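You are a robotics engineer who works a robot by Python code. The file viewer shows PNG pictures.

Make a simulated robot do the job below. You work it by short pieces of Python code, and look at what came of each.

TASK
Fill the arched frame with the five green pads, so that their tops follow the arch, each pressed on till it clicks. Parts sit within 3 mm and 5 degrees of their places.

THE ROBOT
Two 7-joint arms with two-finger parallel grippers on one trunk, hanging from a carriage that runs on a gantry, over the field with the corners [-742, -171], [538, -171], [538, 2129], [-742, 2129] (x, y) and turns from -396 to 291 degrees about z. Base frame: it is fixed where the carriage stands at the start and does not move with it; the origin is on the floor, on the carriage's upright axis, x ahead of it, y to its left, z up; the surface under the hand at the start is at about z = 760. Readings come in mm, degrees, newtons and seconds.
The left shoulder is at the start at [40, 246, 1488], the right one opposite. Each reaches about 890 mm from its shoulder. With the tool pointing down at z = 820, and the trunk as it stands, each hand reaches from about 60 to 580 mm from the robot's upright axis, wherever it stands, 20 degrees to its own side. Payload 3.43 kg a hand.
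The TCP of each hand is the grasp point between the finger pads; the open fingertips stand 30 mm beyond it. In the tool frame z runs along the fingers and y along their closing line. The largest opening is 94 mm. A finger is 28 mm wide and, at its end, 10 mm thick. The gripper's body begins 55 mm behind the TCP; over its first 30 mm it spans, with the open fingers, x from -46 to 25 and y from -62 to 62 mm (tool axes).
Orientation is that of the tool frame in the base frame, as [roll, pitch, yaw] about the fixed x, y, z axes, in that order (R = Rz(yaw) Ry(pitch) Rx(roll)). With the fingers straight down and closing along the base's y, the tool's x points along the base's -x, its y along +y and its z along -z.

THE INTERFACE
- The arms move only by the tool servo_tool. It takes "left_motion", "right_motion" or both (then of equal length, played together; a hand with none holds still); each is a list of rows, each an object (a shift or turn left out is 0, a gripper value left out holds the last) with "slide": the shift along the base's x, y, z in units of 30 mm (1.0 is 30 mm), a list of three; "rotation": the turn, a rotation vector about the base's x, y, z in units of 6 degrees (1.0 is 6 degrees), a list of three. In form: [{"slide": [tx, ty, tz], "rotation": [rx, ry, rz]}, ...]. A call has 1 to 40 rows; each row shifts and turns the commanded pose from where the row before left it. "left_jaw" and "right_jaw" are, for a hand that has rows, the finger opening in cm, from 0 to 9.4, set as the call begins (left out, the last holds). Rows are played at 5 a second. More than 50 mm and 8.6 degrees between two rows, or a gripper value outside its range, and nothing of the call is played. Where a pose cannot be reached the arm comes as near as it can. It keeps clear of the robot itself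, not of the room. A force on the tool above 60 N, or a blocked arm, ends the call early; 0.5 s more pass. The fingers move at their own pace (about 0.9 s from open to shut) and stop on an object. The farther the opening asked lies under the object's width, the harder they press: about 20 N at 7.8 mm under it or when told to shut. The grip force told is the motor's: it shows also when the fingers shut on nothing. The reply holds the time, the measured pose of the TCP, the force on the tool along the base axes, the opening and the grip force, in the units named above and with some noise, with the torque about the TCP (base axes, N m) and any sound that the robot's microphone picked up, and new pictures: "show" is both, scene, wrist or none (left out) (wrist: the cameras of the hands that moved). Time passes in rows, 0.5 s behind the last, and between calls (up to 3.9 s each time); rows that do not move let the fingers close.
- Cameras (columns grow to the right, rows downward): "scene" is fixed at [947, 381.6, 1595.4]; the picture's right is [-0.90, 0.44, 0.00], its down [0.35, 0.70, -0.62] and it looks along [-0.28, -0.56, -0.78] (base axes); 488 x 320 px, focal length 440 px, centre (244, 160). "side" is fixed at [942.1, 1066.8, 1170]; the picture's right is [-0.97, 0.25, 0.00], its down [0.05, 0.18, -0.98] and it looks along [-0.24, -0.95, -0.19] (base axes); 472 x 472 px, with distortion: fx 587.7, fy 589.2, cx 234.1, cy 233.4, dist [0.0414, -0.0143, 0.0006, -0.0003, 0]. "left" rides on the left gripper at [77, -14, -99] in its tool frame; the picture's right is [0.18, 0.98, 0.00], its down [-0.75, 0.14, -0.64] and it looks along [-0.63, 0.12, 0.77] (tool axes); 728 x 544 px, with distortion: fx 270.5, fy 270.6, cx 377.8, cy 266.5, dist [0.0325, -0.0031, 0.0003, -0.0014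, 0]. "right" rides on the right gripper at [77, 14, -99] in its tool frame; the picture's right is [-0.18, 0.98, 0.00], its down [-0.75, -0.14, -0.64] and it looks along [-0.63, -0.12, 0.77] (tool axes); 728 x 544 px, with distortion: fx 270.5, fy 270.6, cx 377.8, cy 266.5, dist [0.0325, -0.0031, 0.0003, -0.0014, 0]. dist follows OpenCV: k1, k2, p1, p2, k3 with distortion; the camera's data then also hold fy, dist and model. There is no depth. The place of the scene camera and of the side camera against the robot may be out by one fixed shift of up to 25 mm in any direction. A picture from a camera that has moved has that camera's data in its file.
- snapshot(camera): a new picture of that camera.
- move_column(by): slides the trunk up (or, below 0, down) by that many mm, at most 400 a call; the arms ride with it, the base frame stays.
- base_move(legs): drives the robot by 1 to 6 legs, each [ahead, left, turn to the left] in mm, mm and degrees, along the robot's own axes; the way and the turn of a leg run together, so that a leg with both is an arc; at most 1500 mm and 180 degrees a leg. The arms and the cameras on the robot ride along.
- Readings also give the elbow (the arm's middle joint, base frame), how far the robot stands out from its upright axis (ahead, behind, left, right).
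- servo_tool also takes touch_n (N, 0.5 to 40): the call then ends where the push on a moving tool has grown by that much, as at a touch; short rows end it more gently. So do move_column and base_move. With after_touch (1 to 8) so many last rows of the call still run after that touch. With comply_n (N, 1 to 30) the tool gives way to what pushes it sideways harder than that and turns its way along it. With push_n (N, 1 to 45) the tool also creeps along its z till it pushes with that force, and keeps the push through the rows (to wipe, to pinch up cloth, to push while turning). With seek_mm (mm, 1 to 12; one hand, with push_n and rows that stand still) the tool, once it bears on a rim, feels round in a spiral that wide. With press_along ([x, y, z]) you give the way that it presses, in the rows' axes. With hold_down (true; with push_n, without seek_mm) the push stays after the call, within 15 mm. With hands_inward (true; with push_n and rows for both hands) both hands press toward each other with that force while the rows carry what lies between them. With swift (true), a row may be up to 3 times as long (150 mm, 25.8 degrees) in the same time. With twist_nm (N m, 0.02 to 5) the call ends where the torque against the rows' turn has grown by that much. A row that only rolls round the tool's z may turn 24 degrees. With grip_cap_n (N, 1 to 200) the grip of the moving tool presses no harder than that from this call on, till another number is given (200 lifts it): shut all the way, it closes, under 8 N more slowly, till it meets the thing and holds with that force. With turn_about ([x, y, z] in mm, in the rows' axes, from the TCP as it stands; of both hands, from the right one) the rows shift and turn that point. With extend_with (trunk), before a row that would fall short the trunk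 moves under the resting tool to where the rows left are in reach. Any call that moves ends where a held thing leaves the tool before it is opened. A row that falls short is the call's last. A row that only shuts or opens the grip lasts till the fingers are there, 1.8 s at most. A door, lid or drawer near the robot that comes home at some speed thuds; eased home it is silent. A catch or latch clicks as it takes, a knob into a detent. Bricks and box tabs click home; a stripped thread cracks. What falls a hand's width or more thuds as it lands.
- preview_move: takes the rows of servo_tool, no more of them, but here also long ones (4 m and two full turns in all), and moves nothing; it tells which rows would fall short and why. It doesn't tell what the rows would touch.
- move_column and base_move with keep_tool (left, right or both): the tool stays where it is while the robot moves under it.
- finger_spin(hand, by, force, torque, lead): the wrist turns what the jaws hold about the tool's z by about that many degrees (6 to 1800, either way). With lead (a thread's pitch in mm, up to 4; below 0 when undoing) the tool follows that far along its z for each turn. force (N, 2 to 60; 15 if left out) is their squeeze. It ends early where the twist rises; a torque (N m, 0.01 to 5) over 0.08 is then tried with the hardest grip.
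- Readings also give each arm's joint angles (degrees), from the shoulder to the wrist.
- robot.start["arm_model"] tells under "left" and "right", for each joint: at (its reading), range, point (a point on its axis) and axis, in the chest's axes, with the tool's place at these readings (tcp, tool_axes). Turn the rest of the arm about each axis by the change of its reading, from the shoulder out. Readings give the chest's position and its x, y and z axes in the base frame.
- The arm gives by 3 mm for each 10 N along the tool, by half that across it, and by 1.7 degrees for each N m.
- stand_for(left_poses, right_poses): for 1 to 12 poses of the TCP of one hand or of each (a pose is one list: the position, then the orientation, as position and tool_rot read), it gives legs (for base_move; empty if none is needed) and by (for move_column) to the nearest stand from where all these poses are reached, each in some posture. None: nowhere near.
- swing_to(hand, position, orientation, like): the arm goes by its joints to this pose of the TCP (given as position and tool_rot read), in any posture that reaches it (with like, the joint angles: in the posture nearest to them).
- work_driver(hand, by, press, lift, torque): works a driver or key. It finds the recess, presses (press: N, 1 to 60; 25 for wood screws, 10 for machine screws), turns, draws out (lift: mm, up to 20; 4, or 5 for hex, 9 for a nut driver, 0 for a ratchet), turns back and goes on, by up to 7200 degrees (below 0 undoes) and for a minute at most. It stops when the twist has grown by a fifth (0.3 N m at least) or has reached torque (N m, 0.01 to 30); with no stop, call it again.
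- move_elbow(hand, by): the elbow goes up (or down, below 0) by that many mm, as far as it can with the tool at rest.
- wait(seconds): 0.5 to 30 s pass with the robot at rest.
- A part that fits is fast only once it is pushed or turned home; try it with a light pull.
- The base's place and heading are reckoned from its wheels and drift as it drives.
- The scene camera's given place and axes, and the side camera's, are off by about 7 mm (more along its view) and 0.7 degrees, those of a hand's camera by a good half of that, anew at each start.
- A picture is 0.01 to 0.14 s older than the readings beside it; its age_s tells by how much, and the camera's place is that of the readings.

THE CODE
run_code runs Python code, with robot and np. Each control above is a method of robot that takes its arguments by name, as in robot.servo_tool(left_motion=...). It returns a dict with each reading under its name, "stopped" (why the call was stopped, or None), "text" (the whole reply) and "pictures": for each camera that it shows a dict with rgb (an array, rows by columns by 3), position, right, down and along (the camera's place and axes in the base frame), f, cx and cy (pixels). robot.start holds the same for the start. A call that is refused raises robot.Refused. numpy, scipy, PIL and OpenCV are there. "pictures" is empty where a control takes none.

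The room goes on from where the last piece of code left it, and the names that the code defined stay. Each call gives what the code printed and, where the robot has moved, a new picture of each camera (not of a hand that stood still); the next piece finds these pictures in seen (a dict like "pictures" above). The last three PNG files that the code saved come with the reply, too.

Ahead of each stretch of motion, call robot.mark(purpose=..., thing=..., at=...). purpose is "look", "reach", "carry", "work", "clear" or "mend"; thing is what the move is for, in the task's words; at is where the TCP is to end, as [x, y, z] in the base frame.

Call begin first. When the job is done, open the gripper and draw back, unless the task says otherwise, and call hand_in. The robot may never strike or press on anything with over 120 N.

Request:
begin()

```text
The code runs in /workdir/runs/start0.
time: 0.0
left_position: [507.9, 134.1, 1033.0]
left_tool_rot: [179.9, 0.0, 180.0]
left_ft_force: [-0.2, 0.4, 0.3]
left_moment: [0.02, 0.03, -0.01]
left_opening: 94.2
left_gripper_force: 0.0
left_joint angles: [15.4, -3.4, -13.4, 87.5, 1.5, -103.3, 12.4]
left_elbow: [160.9, 220.2, 1173.3]
right_position: [549.3, -242.0, 1027.3]
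right_tool_rot: [-179.9, 0.0, 179.9]
right_ft_force: [-0.1, 0.6, 0.1]
right_moment: [0.0, 0.01, 0.0]
right_opening: 94.0
right_gripper_force: 0.1
right_joint angles: [20.6, 0.4, -2.3, 79.9, 6.5, -100.6, -4.4]
right_elbow: [188.9, -246.1, 1180.7]
trunk travel left (down, up): [-641.0, 140.0]
robot x, y, heading: [-4.5, -3.6, -0.1]
stands out: [595.0, 94.0, 307.0, 304.0]
chest position: [-0.0, 0.4, 1487.1]
chest axes: [[1.0, 0.0, 0.0], [0.0, 1.0, 0.0], [0.0, 0.0, 1.0]]
at 0 s; pictures: scene, right, left, side
```

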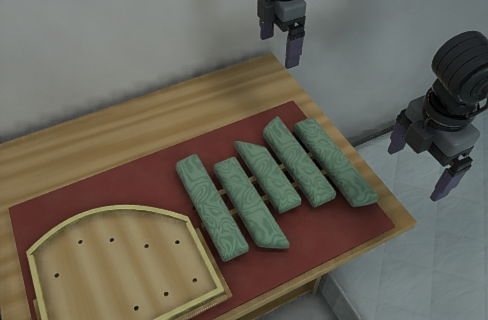

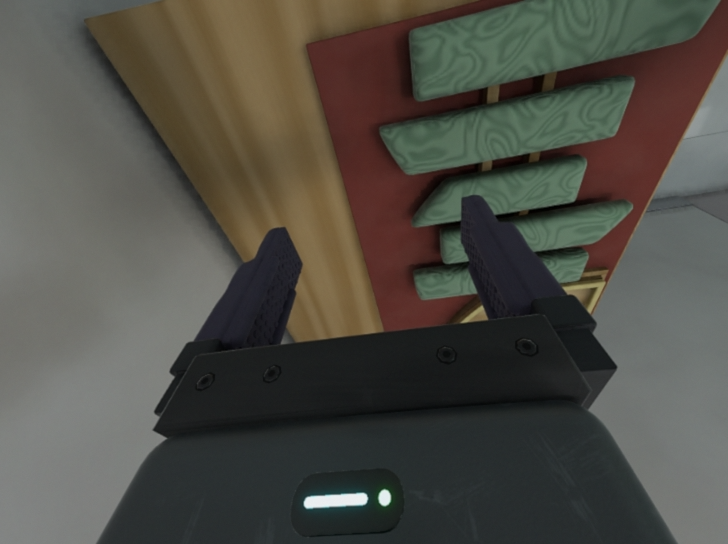

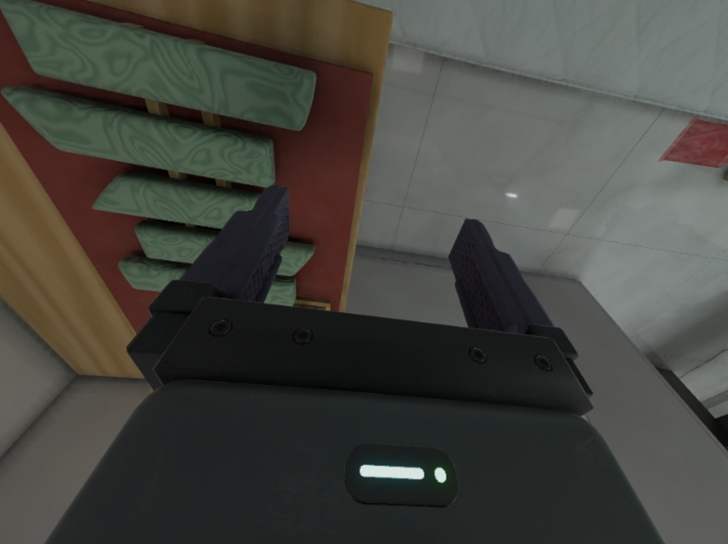

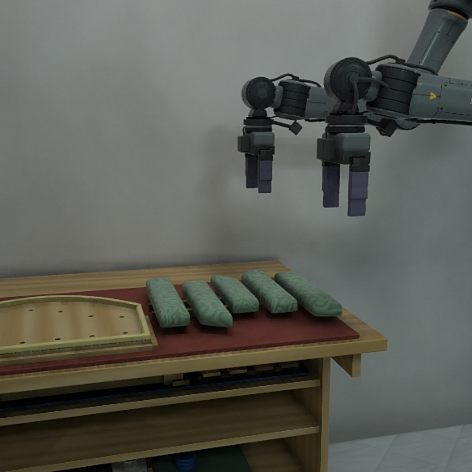

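```python
from PIL import Image
import cv2, os
S=robot.start
print(S.keys())
for k,p in S['pictures'].items():
    print(k,{a:b for a,b in p.items() if a!='rgb'})
print(S['arm_model'])
print(os.listdir('.'))
def up(p,box,s,name):
    im=Image.fromarray(p['rgb'] if isinstance(p,dict) else p).crop(box)
    im=im.resize((int(im.width*s),int(im.height*s)),Image.BICUBIC); im.save(name)
P0=S['pictures']
up(P0['scene'],(0,160,260,320),5,'a.png')
up(P0['scene'],(160,90,420,290),5,'b.png')
up(P0['side'],(0,250,400,400),4,'c.png')
```

```text
dict_keys(['stopped', 'text', 'time', 'left_position', 'left_tool_rot', 'left_ft_force', 'left_moment', 'left_opening', 'left_gripper_force', 'left_joint angles', 'left_elbow', 'right_position', 'right_tool_rot', 'right_ft_force', 'right_moment', 'right_opening', 'right_gripper_force', 'right_joint angles', 'right_elbow', 'trunk travel left (down, up)', 'robot x, y, heading', 'stands out', 'chest position', 'chest axes', 'pictures', 'arm_model'])
scene {'position': array([ 947. ,  381.6, 1595.4]), 'right': array([-0.8957,  0.4447,  0.    ]), 'down': array([ 0.3475,  0.7   , -0.6239]), 'along': array([-0.2774, -0.5588, -0.7815]), 'f': 439.6, 'cx': 244.0, 'cy': 160.0, 'age_s': 0.111}
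right {'position': array([ 471.8, -228.1, 1125.3]), 'right': array([ 0.1853,  0.9826, -0.    ]), 'down': array([ 0.754 , -0.1422,  0.6414]), 'along': array([ 0.6303, -0.1188, -0.7672]), 'f': 270.5, 'cx': 377.8, 'cy': 266.5, 'fy': 270.6, 'dist': array([ 0.0325, -0.0031,  0.0003, -0.0014,  0.    ]), 'model': 'radial', 'age_s': 0.104}
left {'position': array([ 429.7,  120. , 1132.2]), 'right': array([-0.1836,  0.983 , -0.    ]), 'down': array([0.7538, 0.1408, 0.6418]), 'along': array([ 0.631 ,  0.1178, -0.7668]), 'f': 270.5, 'cx': 377.8, 'cy': 266.5, 'fy': 270.6, 'dist': array([ 0.0325, -0.0031,  0.0003, -0.0014,  0.    ]), 'model': 'radial', 'age_s': 0.113}
side {'position': array([ 942.1, 1066.8, 1170. ]), 'right': array([-0.9691,  0.2468,  0.    ]), 'down': array([ 0.0462,  0.1814, -0.9823]), 'along': array([-0.2424, -0.9519, -0.1872]), 'f': 587.7, 'cx': 234.1, 'cy': 233.4, 'fy': 589.2, 'dist': array([ 0.0414, -0.0143,  0.0006, -0.0003,  0.    ]), 'model': 'radial', 'age_s': 0.116}
{'left': {'at': [15.41, -3.41, -13.43, 87.48, 1.47, -103.26, 12.41], 'range': [[-66.0, 170.0], [-23.0, 147.0], [-147.0, 147.0], [2.0, 144.0], [-84.0, 84.0], [-115.0, 115.0], [-172.0, 172.0]], 'point': [[40.0, 173.2, 0.0], [40.0, 246.2, 0.0], [67.0, 240.1, -97.8], [159.1, 218.8, -317.5], [433.5, 150.9, -283.1], [507.8, 134.6, -265.1], [507.8, 134.6, -320.1]], 'axis': [[0.0, -1.0, 0.0], [0.964, 0.0, 0.2657], [-0.2653, 0.0595, 0.9623], [-0.2393, -0.9709, -0.0059], [-0.224, 0.0493, 0.9733], [-0.215, -0.9766, 0.0], [0.0, 0.0, 1.0]], 'slides': [False, False, False, False, False, False, False], 'tcp': [507.8, 134.6, -455.1], 'tool_axes': [[-1.0, 0.0, 0.0], [0.0, 1.0, 0.0], [0.0, 0.0, -1.0]]}, 'right': {'at': [20.63, 0.4, -2.35, 79.92, 6.51, -100.59, -4.36], 'range': [[-66.0, 170.0], [-23.0, 147.0], [-147.0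, 147.0], [2.0, 144.0], [-84.0, 84.0], [-115.0, 115.0], [-172.0, 172.0]], 'point': [[40.0, -173.2, 0.0], [40.0, -246.2, 0.0], [75.8, -246.9, -95.1], [188.6, -247.3, -306.1], [472.4, -236.6, -285.1], [549.0, -242.5, -270.8], [549.0, -242.5, -325.8]], 'axis': [[0.0, -1.0, 0.0], [-0.9359, 0.0, -0.3523], [0.3523, -0.007, -0.9359], [0.0359, -0.9991, 0.021], [0.1832, -0.0141, -0.983], [-0.0758, -0.9971, 0.0002], [-0.0001, -0.0002, -1.0]], 'slides': [False, False, False, False, False, False, False], 'tcp': [549.0, -242.5, -460.8], 'tool_axes': [[-1.0, -0.0002, 0.0001], [-0.0002, 1.0, -0.0002], [-0.0001, -0.0002, -1.0]]}}
['now.json', '.link', '.new', '.mark', '.shown', 'printed.txt', 'pics']
at 0 s; pictures: a.png, b.png, c.png
```

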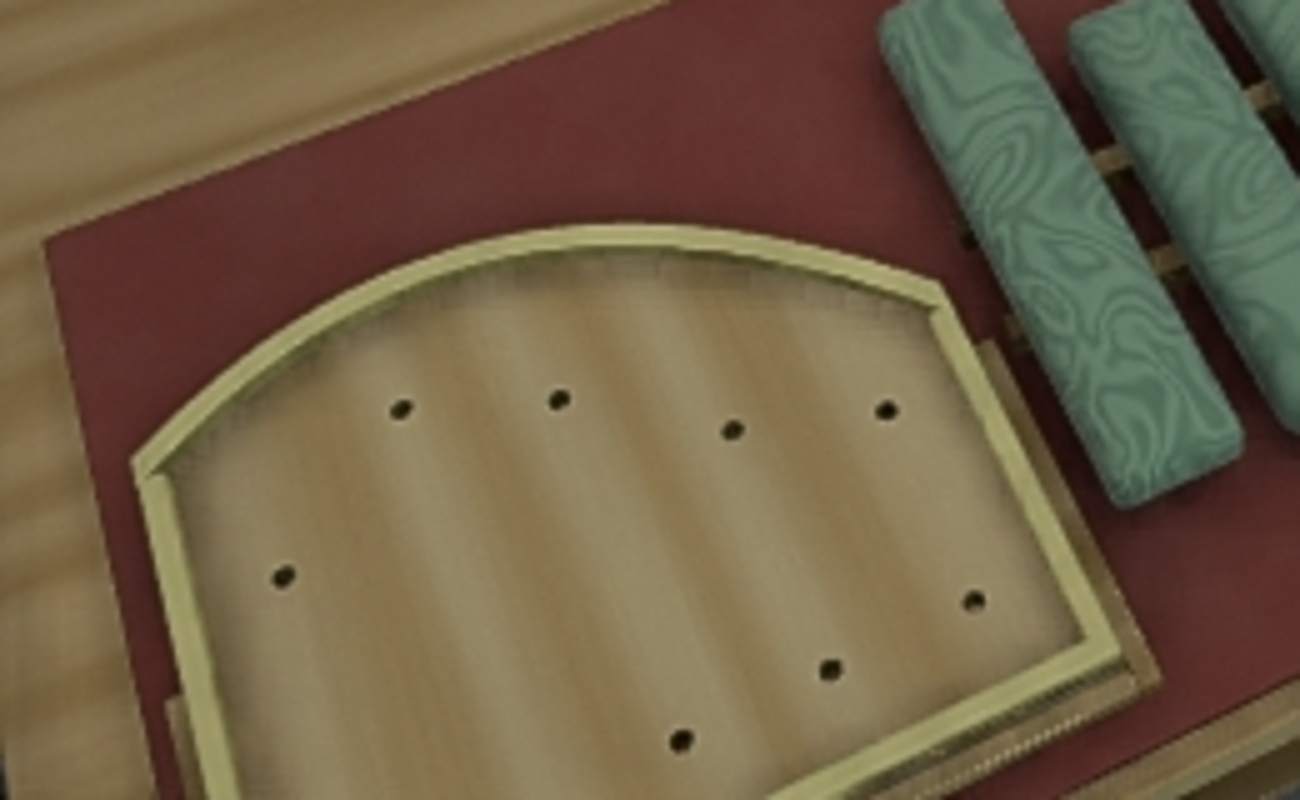

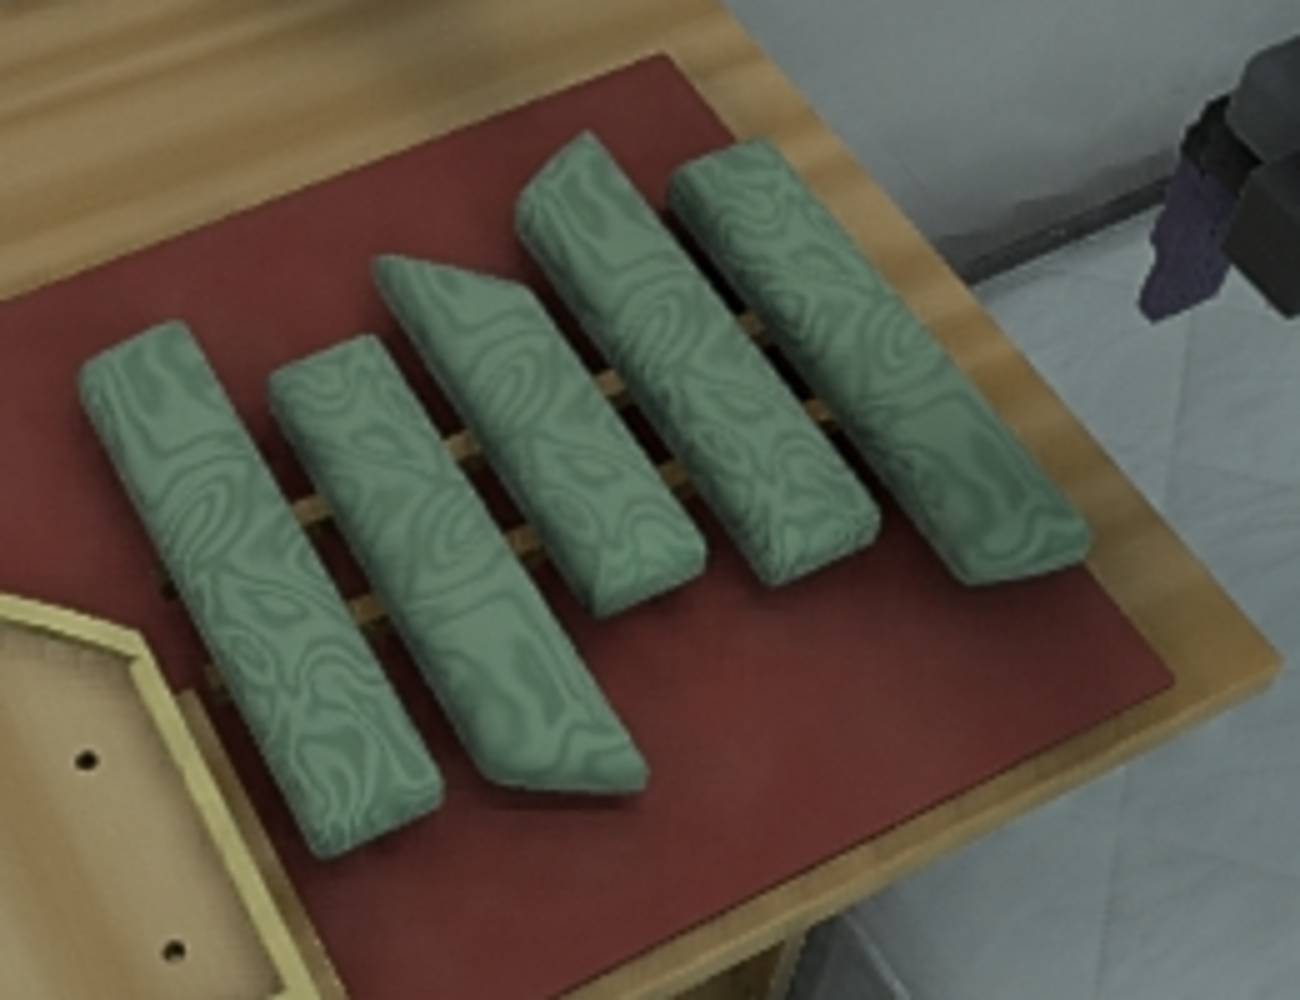

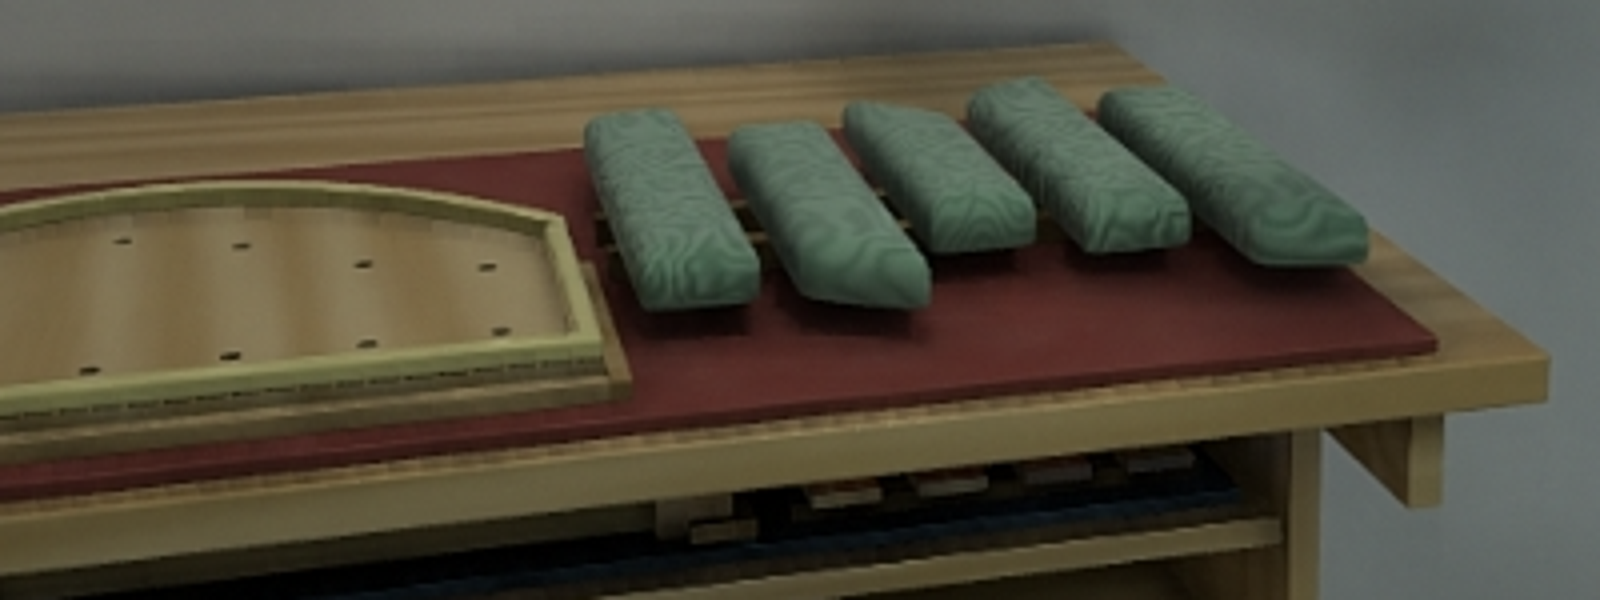

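```python
from scipy.spatial.transform import Rotation as Rot
def camR(p):
    R=np.array([p['right'],p['down'],p['along']],float)
    u,s,vt=np.linalg.svd(R); return u@vt
def Kd(p):
    K=np.array([[p['f'],0,p['cx']],[0,p.get('fy',p['f']),p['cy']],[0,0,1.]])
    d=np.array(p.get('dist',np.zeros(5)),float)
    return K,d
def proj(p,X):
    X=np.asarray(X,float); sh=X.shape[:-1]
    Xc=(X.reshape(-1,3)-p['position'])@camR(p).T
    x=Xc[:,0]/Xc[:,2]; y=Xc[:,1]/Xc[:,2]
    K,d=Kd(p); r2=x*x+y*y
    k=1+d[0]*r2+d[1]*r2*r2+d[4]*r2**3
    xd=x*k+2*d[2]*x*y+d[3]*(r2+2*x*x); yd=y*k+d[2]*(r2+2*y*y)+2*d[3]*x*y
    o=np.stack([K[0,0]*xd+K[0,2],K[1,1]*yd+K[1,2]],-1)
    o[(Xc[:,2]<=1)|(r2>5)]=-1e4
    return o.reshape(*sh,2)
def ray(p,uv):
    K,d=Kd(p); uv=np.asarray(uv,float).reshape(-1,1,2)
    n=cv2.undistortPointsIter(uv,K,d,None,None,(3,50,1e-9)).reshape(-1,2)
    r=np.c_[n,np.ones(len(n))]@camR(p)
    return r/np.linalg.norm(r,axis=1)[:,None]
def onz(p,uv,z):
    r=ray(p,uv); t=(z-p['position'][2])/r[:,2]
    return p['position']+r*t[:,None]
def tri(obs):
    A=np.zeros((3,3));b=np.zeros(3)
    for p,uv in obs:
        r=ray(p,uv)[0];M=np.eye(3)-np.outer(r,r);A+=M;b+=M@p['position']
    X=np.linalg.solve(A,b)
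    return X,[np.round(proj(p,X)-np.array(uv),1) for p,uv in obs]
def ortho(p,z,xr,yr,s=2,grid=50,name=None):
    # picture right = +x, picture up = +y
    xs=np.arange(xr[0],xr[1],1/s); ys=np.arange(yr[1],yr[0],-1/s)
    X,Y=np.meshgrid(xs,ys)
    uv=proj(p,np.stack([X,Y,np.full_like(X,z)],-1)).astype(np.float32)
    im=cv2.remap(np.ascontiguousarray(p['rgb']),uv[...,0],uv[...,1],cv2.INTER_CUBIC)
    if grid:
        ov=im.copy()
        for x in range(int(np.ceil(xr[0]/grid)*grid),int(xr[1]),grid):
            c=int(round((x-xr[0])*s)); cv2.line(ov,(c,0),(c,im.shape[0]),(255,255,255),1)
        for y in range(int(np.ceil(yr[0]/grid)*grid),int(yr[1]),grid):
            c=int(round((yr[1]-y)*s)); cv2.line(ov,(0,c),(im.shape[1],c),(255,255,255),1)
        im=cv2.addWeighted(im,.75,ov,.25,0)
        for x in range(int(np.ceil(xr[0]/grid)*grid),int(xr[1]),grid):
            c=int(round((x-xr[0])*s));cv2.putText(im,str(x),(c+2,12),0,.4,(255,255,0),1)
        for y in range(int(np.ceil(yr[0]/grid)*grid),int(yr[1]),grid):
            c=int(round((yr[1]-y)*s));cv2.putText(im,str(y),(2,c-2),0,.4,(255,255,0),1)
    if name: Image.fromarray(im).save(name)
    return im
ortho(P0['scene'],775,(400,1250),(-400,150),1.6,name='a.png')
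ortho(P0['left'],800,(400,1250),(-400,150),1.6,name='b.png')
ortho(P0['right'],800,(400,1250),(-400,150),1.6,name='c.png')
```

```text
at 0 s; pictures: a.png, b.png, c.png
```

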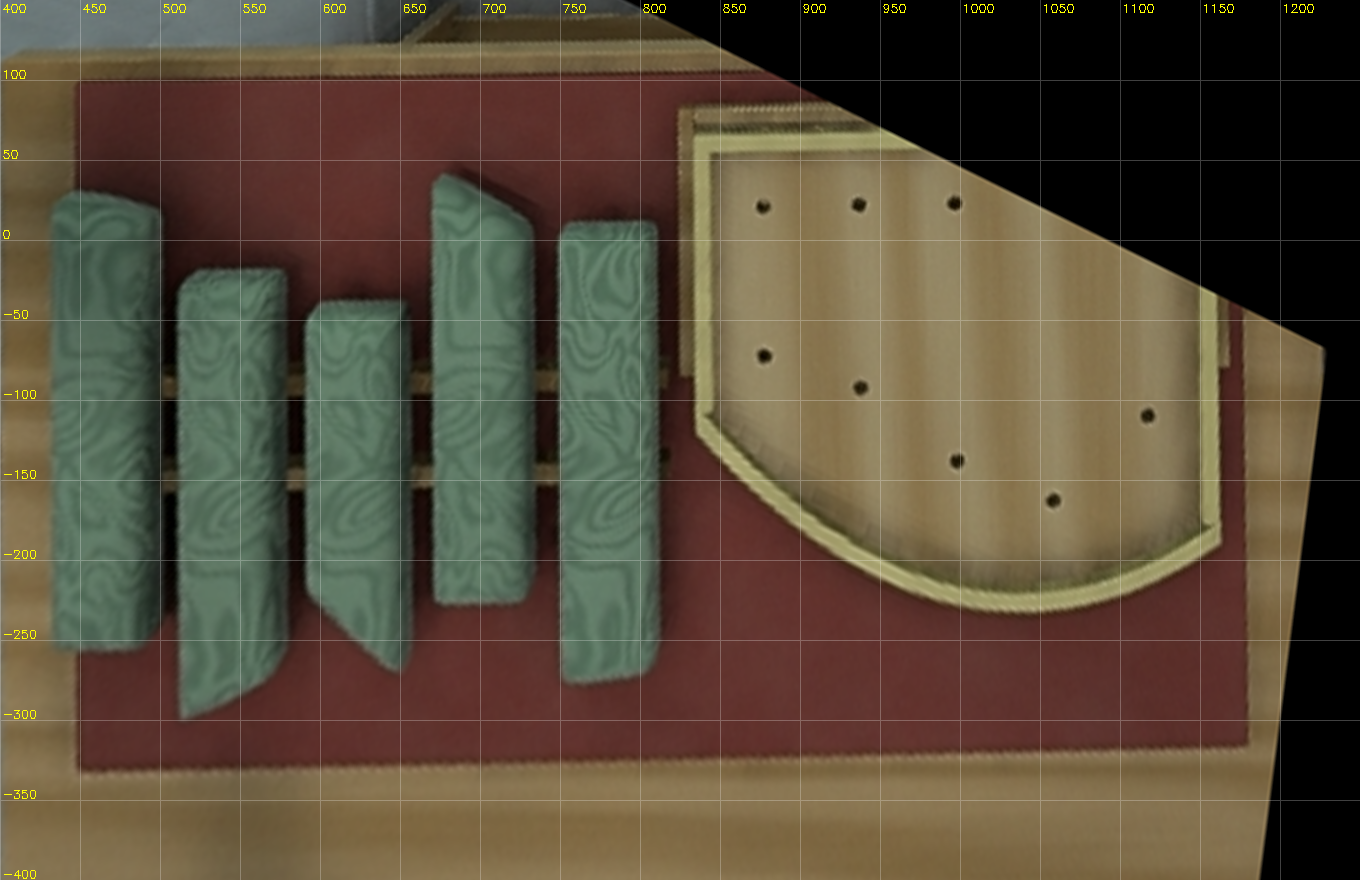

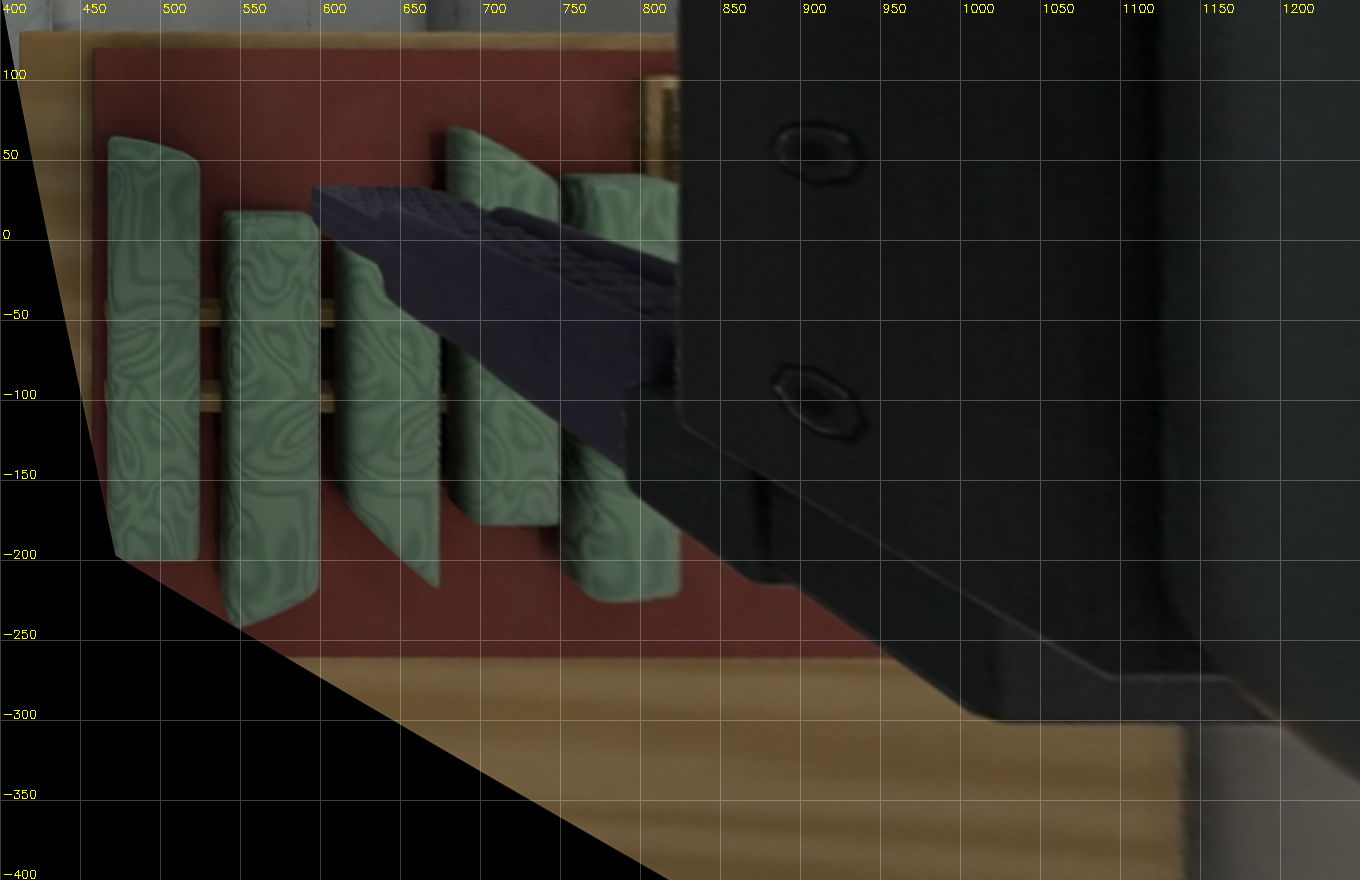

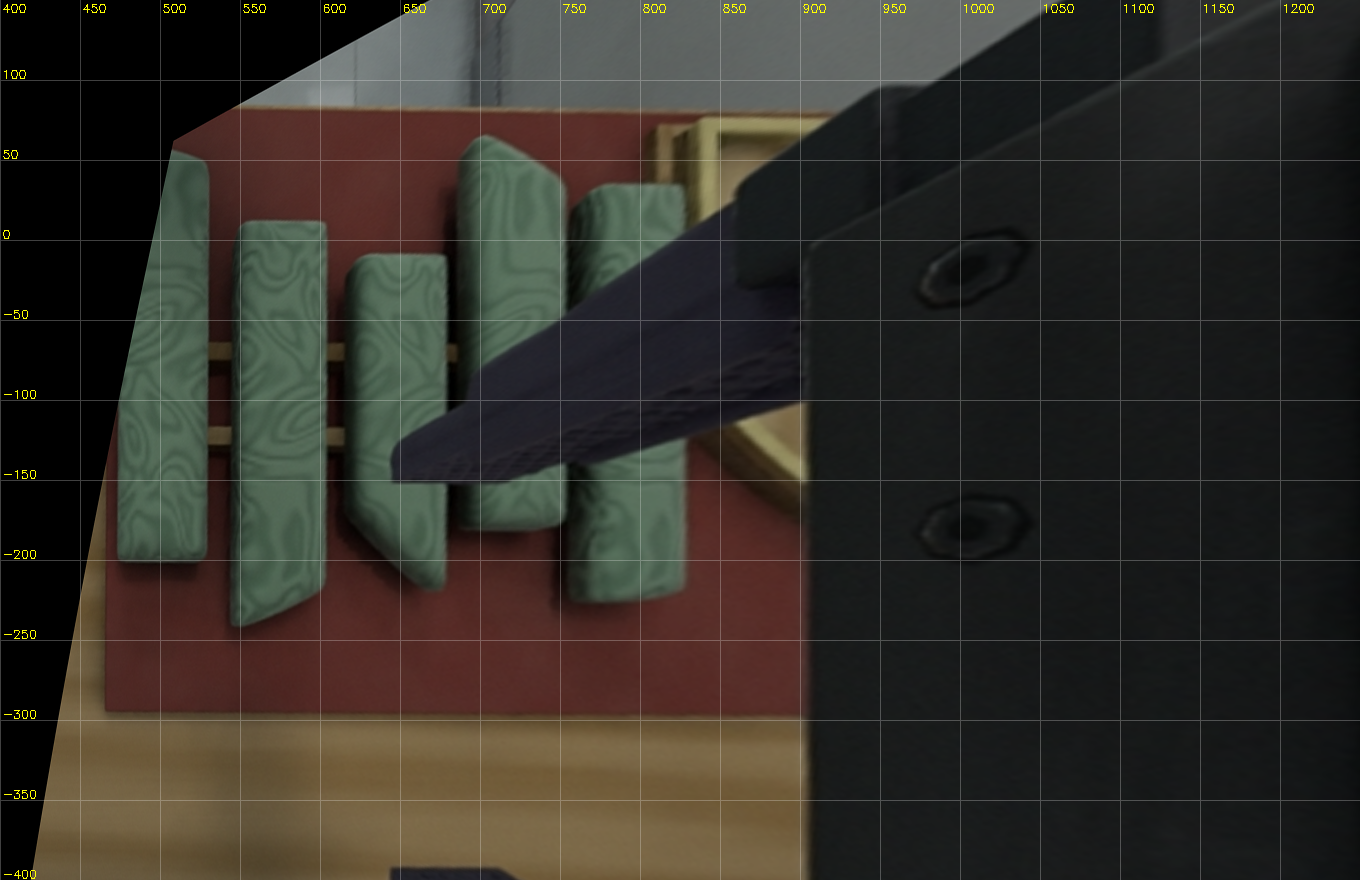

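```python
def snap(cam,n=4):
    ps=[]
    for i in range(n):
        r=robot.snapshot(camera=cam); ps.append(r['pictures'][cam])
    p=dict(ps[-1])
    p['rgb']=np.clip(np.mean([q['rgb'].astype(float) for q in ps],0)+.5,0,255).astype(np.uint8)
    for k in ('position','right','down','along'): p[k]=np.mean([q[k] for q in ps],0)
    p['sd']=np.std([q['position'] for q in ps],0)
    p['r']={k:v for k,v in r.items() if k!='pictures'}
    return p
A0={c:snap(c,3) for c in ('scene','side','left','right')}
print(A0['left']['r'], A0['left']['sd'],A0['left']['position'])
def up(p,box,s,name,g=1.0):
    a=p['rgb'] if isinstance(p,dict) else p
    a=np.clip(a.astype(float)*g,0,255).astype(np.uint8)
    im=Image.fromarray(a).crop(box)
    im=im.resize((int(im.width*s),int(im.height*s)),Image.BICUBIC); im.save(name)
up(A0['left'],(0,0,400,320),3.5,'a.png',1.8)
up(A0['right'],(300,0,728,330),3.5,'b.png',1.6)
up(A0['side'],(130,260,370,360),6,'c.png',1.7)
```

```text
{'stopped': None, 'text': 'taken', 'taken': ''} [0. 0. 0.] [ 429.7  120.  1132.2]
at 0 s; pictures: a.png, b.png, c.png
```

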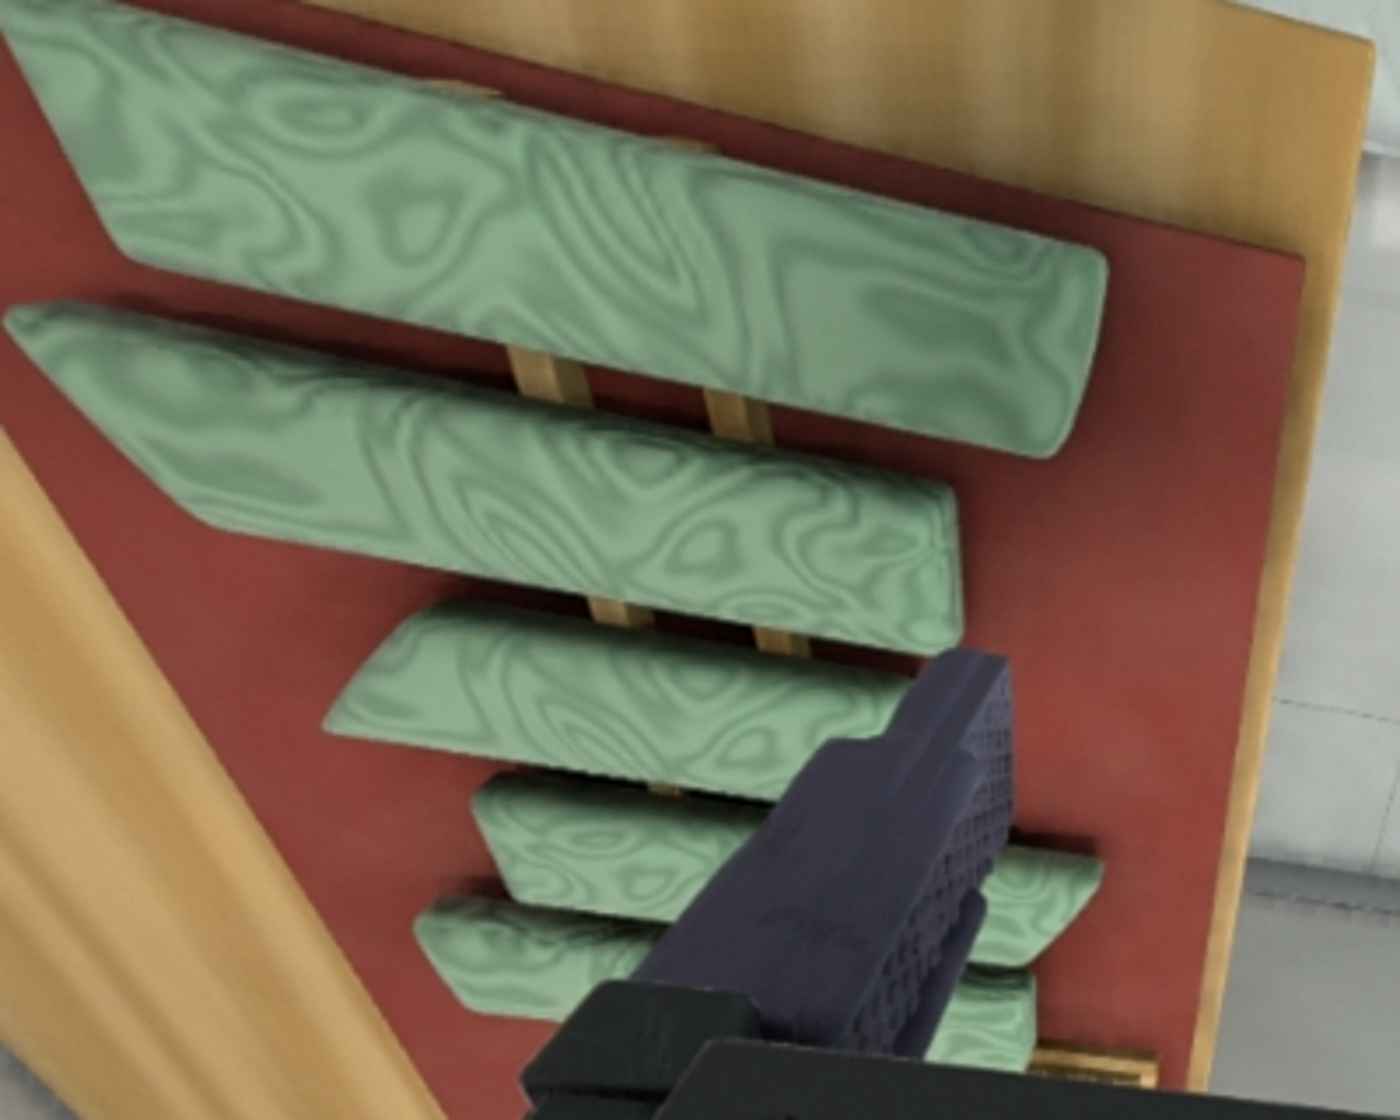

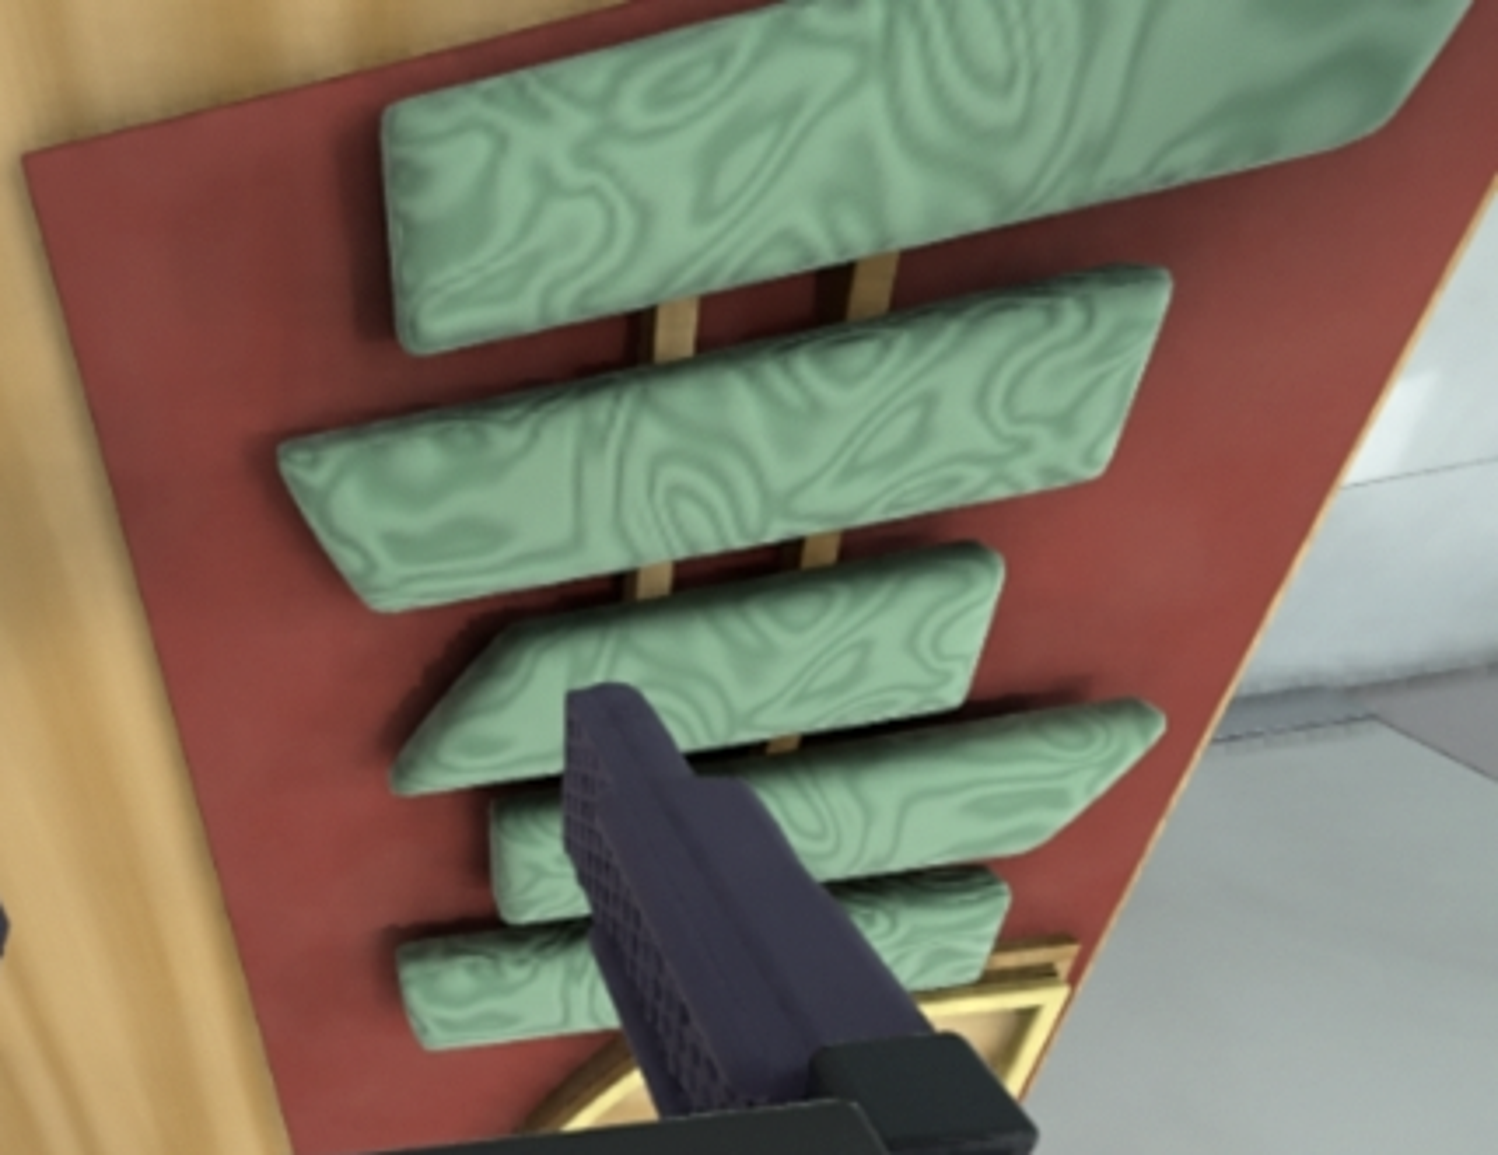

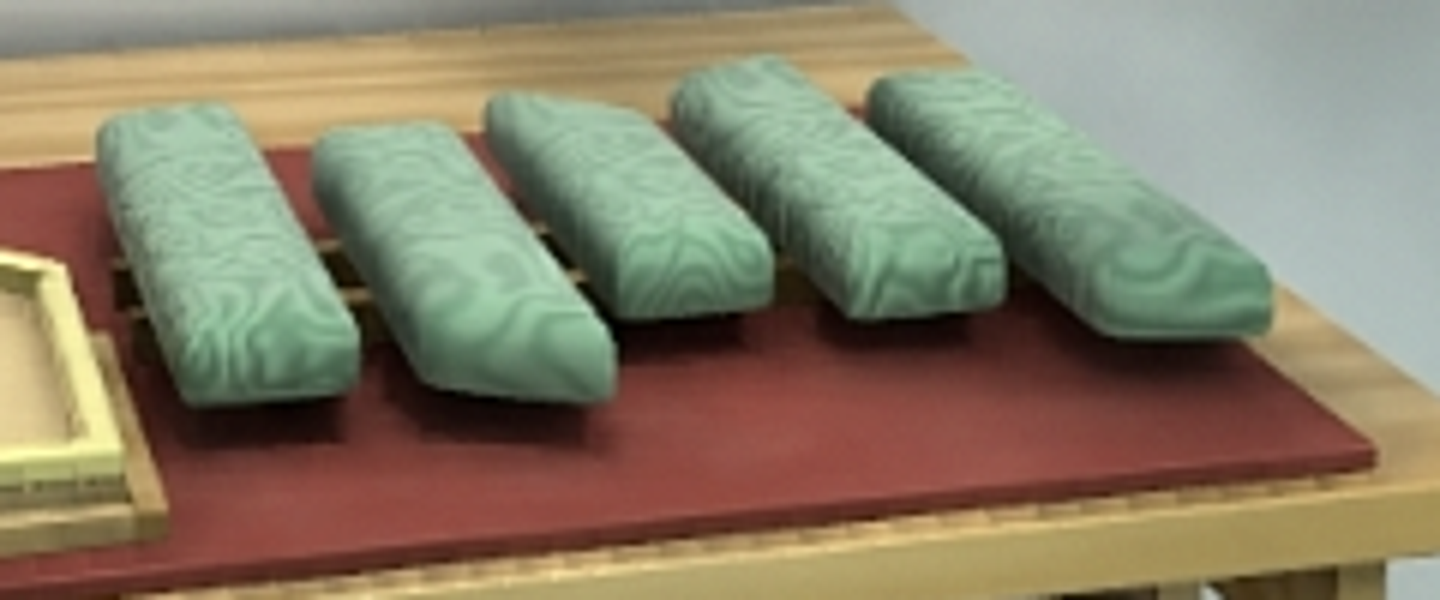

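```python
from scipy.ndimage import map_coordinates, gaussian_filter1d, gaussian_filter
def samp(p,X,ch=None,order=1):
    uv=proj(p,X)
    im=p['rgb'].astype(float).mean(2) if ch is None else ch
    return map_coordinates(im,[uv[...,1],uv[...,0]],order=order,cval=np.nan)
L,R_=A0['left'],A0['right']
def prof(xs,ys,zs,dx,sk=0):
    X,Z,Y=np.meshgrid(xs,zs,ys,indexing='ij')
    a=samp(L,np.stack([X,Y,Z],-1)); b=samp(R_,np.stack([X+dx+sk*(Y+90),Y,Z],-1))
    a=np.nan_to_num(a);b=np.nan_to_num(b)
    a=a-gaussian_filter1d(a,8,axis=-1); b=b-gaussian_filter1d(b,8,axis=-1)
    return (a*b).sum(-1)/np.sqrt((a*a).sum(-1)*(b*b).sum(-1)+1e-6)
xs=np.arange(470,680,2.);ys=np.arange(-160,-20,1.);zs=np.arange(765,825,.5)
best=[]
for dx in np.arange(2,9,.5):
    c=prof(xs,ys,zs,dx); best.append((c.max(1).mean(),dx))
print(best); dx=max(best)[1]
c=prof(xs,ys,zs,dx)
for x,cc in zip(xs,c): print(x,zs[cc.argmax()],round(cc.max(),2),end=' | ')
```

```text
[(np.float64(0.4988277247686709), np.float64(2.0)), (np.float64(0.541531164388153), np.float64(2.5)), (np.float64(0.5909988177145634), np.float64(3.0)), (np.float64(0.6439757587626687), np.float64(3.5)), (np.float64(0.6844109737586067), np.float64(4.0)), (np.float64(0.7003878867858587), np.float64(4.5)), (np.float64(0.6942130435195464), np.float64(5.0)), (np.float64(0.6663908928747668), np.float64(5.5)), (np.float64(0.6183797724307301), np.float64(6.0)), (np.float64(0.5625501716427003), np.float64(6.5)), (np.float64(0.5102109005123834), np.float64(7.0)), (np.float64(0.46539963827296177), np.float64(7.5)), (np.float64(0.42994966659980927), np.float64(8.0)), (np.float64(0.4104273901096571), np.float64(8.5))]
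470.0 802.0 0.25 | 472.0 807.0 0.35 | 474.0 806.5 0.53 | 476.0 774.0 0.36 | 478.0 785.0 0.43 | 480.0 794.5 0.46 | 482.0 808.5 0.35 | 484.0 794.0 0.44 | 486.0 809.0 0.6 | 488.0 809.0 0.96 | 490.0 809.0 0.96 | 492.0 809.5 0.96 | 494.0 809.0 0.96 | 496.0 809.5 0.96 | 498.0 809.5 0.97 | 500.0 809.5 0.97 | 502.0 809.5 0.97 | 504.0 809.5 0.97 | 506.0 809.5 0.98 | 508.0 809.5 0.97 | 510.0 809.0 0.98 | 512.0 809.0 0.97 | 514.0 808.5 0.97 | 516.0 807.5 0.95 | 518.0 807.0 0.96 | 520.0 806.0 0.9 | 522.0 804.5 0.71 | 524.0 776.5 0.29 | 526.0 772.5 0.54 | 528.0 772.0 0.35 | 530.0 780.5 0.57 | 532.0 779.0 0.9 | 534.0 779.0 0.92 | 536.0 779.0 0.92 | 538.0 779.0 0.91 | 540.0 779.5 0.85 | 542.0 779.0 0.82 | 544.0 779.5 0.78 | 546.0 803.0 0.91 | 548.0 805.0 0.98 | 550.0 806.5 0.96 | 552.0 807.0 0.96 | 554.0 808.0 0.97 | 556.0 808.5 0.98 | 558.0 809.0 0.98 | 560.0 809.0 0.98 | 562.0 809.0 0.98 | 564.0 809.0 0.97 | 566.0 809.0 0.97 | 568.0 809.0 0.97 | 570.0 809.0 0.97 | 572.0 809.0 0.96 | 574.0 809.0 0.96 | 576.0 809.0 0.96 | 578.0 809.0 0.97 | 580.0 809.0 0.98 | 582.0 809.0 0.97 | 584.0 808.5 0.95 | 586.0 808.5 0.96 | 588.0 808.0 0.93 | 590.0 807.5 0.9 | 592.0 807.0 0.83 | 594.0 806.0 0.79 | 596.0 793.5 0.42 | 598.0 792.0 0.29 | 600.0 776.5 0.37 | 602.0 789.0 0.4 | 604.0 787.5 0.24 | 606.0 813.0 0.25 | 608.0 810.5 0.18 | 610.0 779.5 0.7 | 612.0 778.5 0.87 | 614.0 778.5 0.85 | 616.0 779.0 0.82 | 618.0 778.5 0.83 | 620.0 802.0 0.87 | 622.0 804.0 0.94 | 624.0 805.5 0.97 | 626.0 806.5 0.97 | 628.0 807.0 0.98 | 630.0 808.0 0.99 | 632.0 808.0 0.98 | 634.0 807.5 0.84 | 636.0 773.0 0.52 | 638.0 772.0 0.34 | 640.0 785.5 0.29 | 642.0 784.0 0.53 | 644.0 783.5 0.42 | 646.0 783.0 0.51 | 648.0 781.5 0.62 | 650.0 781.5 0.44 | 652.0 780.5 0.32 | 654.0 785.5 0.3 | 656.0 809.0 0.3 | 658.0 808.0 0.17 | 660.0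 824.5 0.2 | 662.0 817.5 0.19 | 664.0 785.5 0.18 | 666.0 784.5 0.16 | 668.0 770.5 0.24 | 670.0 769.0 0.27 | 672.0 768.0 0.23 | 674.0 824.5 0.37 | 676.0 822.0 0.45 | 678.0 819.0 0.33 |
at 0 s; pictures: none, as the robot has not moved
```

```python
from scipy.optimize import least_squares
AM=S['arm_model']['left']
def fk(q):
    R=np.eye(3);t=np.zeros(3);pts=[]
    for i in range(7):
        a=np.array(AM['axis'][i]);a=a/np.linalg.norm(a);p=np.array(AM['point'][i])
        pts.append(R@p+t)
        Ri=Rot.from_rotvec(a*np.radians(q[i]-AM['at'][i])).as_matrix()
        t=R@(p-Ri@p)+t;R=R@Ri
    return R@np.array(AM['tcp'])+t,R@np.array(AM['tool_axes']).T,pts
def Rz(d): return Rot.from_euler('z',d,degrees=True).as_matrix()
def RT(rpy): return Rot.from_euler('xyz',rpy,degrees=True).as_matrix()
def ik(pos,rpy,chest,hd,q0):
    p=Rz(hd).T@(np.array(pos)-chest);R=Rz(hd).T@RT(rpy)
    def f(q):
        a,b,_=fk(q); return np.r_[a-p,300*Rot.from_matrix(b@R.T).as_rotvec(),.02*q[4],.01*q[1]]
    rg=np.array(AM['range'])
    s=least_squares(f,q0,bounds=(rg[:,0],rg[:,1]))
    return s.x.round(0),np.abs(s.fun[:6]).max().round(1),(Rz(hd)@fk(s.x)[2][3]+chest).round()
for ch in ([535,270,1387],):
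  print(ch)
  for pos,yaw,j7 in [([498,-68,820],-90,-140),([498,-68,950],-90,-140),([720,-55,820],-90,-160),([720,-55,930],-90,-160),([572,-110,820],90,0),([790,-90,820],90,0),([790,-90,930],90,0),([1130,-50,800],90,0),([1130,-110,820],90,0),([1070,-160,820],90,0),([890,40,820],90,0),([890,40,900],90,0)]:
    print(pos,yaw,*ik(pos,[180,0,yaw],np.array(ch),-90,[15,0,0,87,0,-90,j7]))
poses=[[498,-68,820,180,0,-90],[720,-55,820,180,0,-90],[572,-110,820,180,0,90],[1130,-110,820,180,0,90],[890,40,820,180,0,90]]
print(robot.stand_for(left_poses=poses))
```

```text
[535, 270, 1387]
[498, -68, 820] -90 [   2.   -2.  -43.   85.   -0.  -89. -136.] 0.0 [ 746.  193. 1051.]
[498, -68, 950] -90 [   3.   -3.  -44.  104.    0. -109. -137.] 0.0 [ 741.  187. 1052.]
[720, -55, 820] -90 [ -17.    3.  -12.  105.   -0.  -88. -168.] 0.0 [ 796.  297. 1054.]
[720, -55, 930] -90 [ -16.    3.  -12.  122.   -0. -106. -168.] 0.0 [ 794.  294. 1053.]
[572, -110, 820] 90 [  1.  -1. -32.  88.  -0. -89.  32.] 0.0 [ 761.  197. 1049.]
[790, -90, 820] 90 [-12.  -0.   2. 101.   0. -89.  -2.] 0.0 [ 780.  270. 1049.]
[790, -90, 930] 90 [ -11.   -0.    2.  118.    0. -106.   -2.] 0.0 [ 780.  265. 1049.]
[1130, -50, 800] 90 [  7.   8.  51.  74.   0. -84. -51.] 0.0 [ 852.  173. 1059.]
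[1130, -110, 820] 90 [ 12.  12.  44.  68.   0. -85. -46.] 0.0 [ 874.  139. 1073.]
[1070, -160, 820] 90 [ 14.  10.  35.  68.   0. -85. -37.] 0.0 [ 857.  127. 1072.]
[890, 40, 820] 90 [-26. -14.  27. 114.   0. -84. -30.] 0.0 [ 713.  349. 1076.]
[890, 40, 900] 90 [-27. -14.  26. 127.   1. -97. -30.] 0.0 [ 712.  356. 1079.]
{'stopped': None, 'text': 'legs: [[525.0, -150.0, 0.0], [0.0, 0.0, -30.0]]\nby: -200.0', 'legs': [[525.0, -150.0, 0.0], [0.0, 0.0, -30.0]], 'by': -200.0, 'pictures': {}}
at 0 s; pictures: scene, side
```

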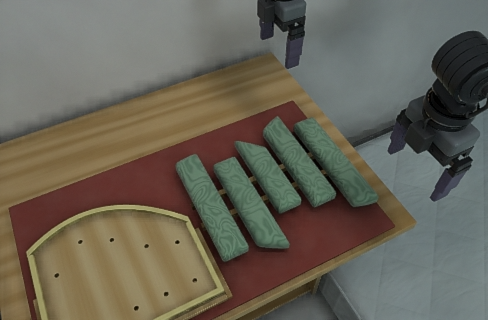

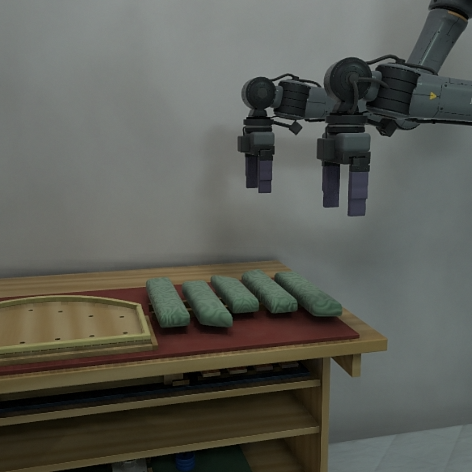

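```python
A0['scene']=snap('scene',8);A0['side']=snap('side',8)
robot.mark(purpose="reach",thing="first green pad",at=[498,-68,822])
r=robot.base_move(legs=[[188.5,644,-90]])
print(r['text'])
```

```text
time: 4.4
left_position: [651.9, -227.6, 1033.5]
left_tool_rot: [-180.0, 0.0, 89.1]
left_ft_force: [0.0, -0.5, -0.8]
left_moment: [-0.01, 0.0, 0.01]
left_opening: 94.2
left_gripper_force: 0.0
left_joint angles: [15.4, -3.4, -13.4, 87.5, 1.5, -103.3, 12.4]
left_elbow: [738.9, 119.7, 1171.1]
right_position: [274.2, -262.6, 1027.2]
right_tool_rot: [179.9, 0.0, 89.2]
right_ft_force: [-0.4, 0.1, 1.0]
right_moment: [0.01, 0.01, -0.02]
right_opening: 94.0
right_gripper_force: 0.1
right_joint angles: [20.6, 0.4, -2.3, 79.9, 6.5, -100.6, -4.4]
right_elbow: [274.6, 100.2, 1181.8]
trunk travel left (down, up): [-641.0, 140.0]
robot x, y, heading: [526.1, 279.5, -91.2]
stands out: [595.0, 94.0, 307.0, 304.0]
chest position: [524.9, 282.7, 1487.5]
chest axes: [[-0.015, -0.9999, 0.0001], [0.9999, -0.015, 0.0], [0.0, 0.0001, 1.0]]
cut short: leg 1
at 4 s; pictures: scene, right, left, side
```

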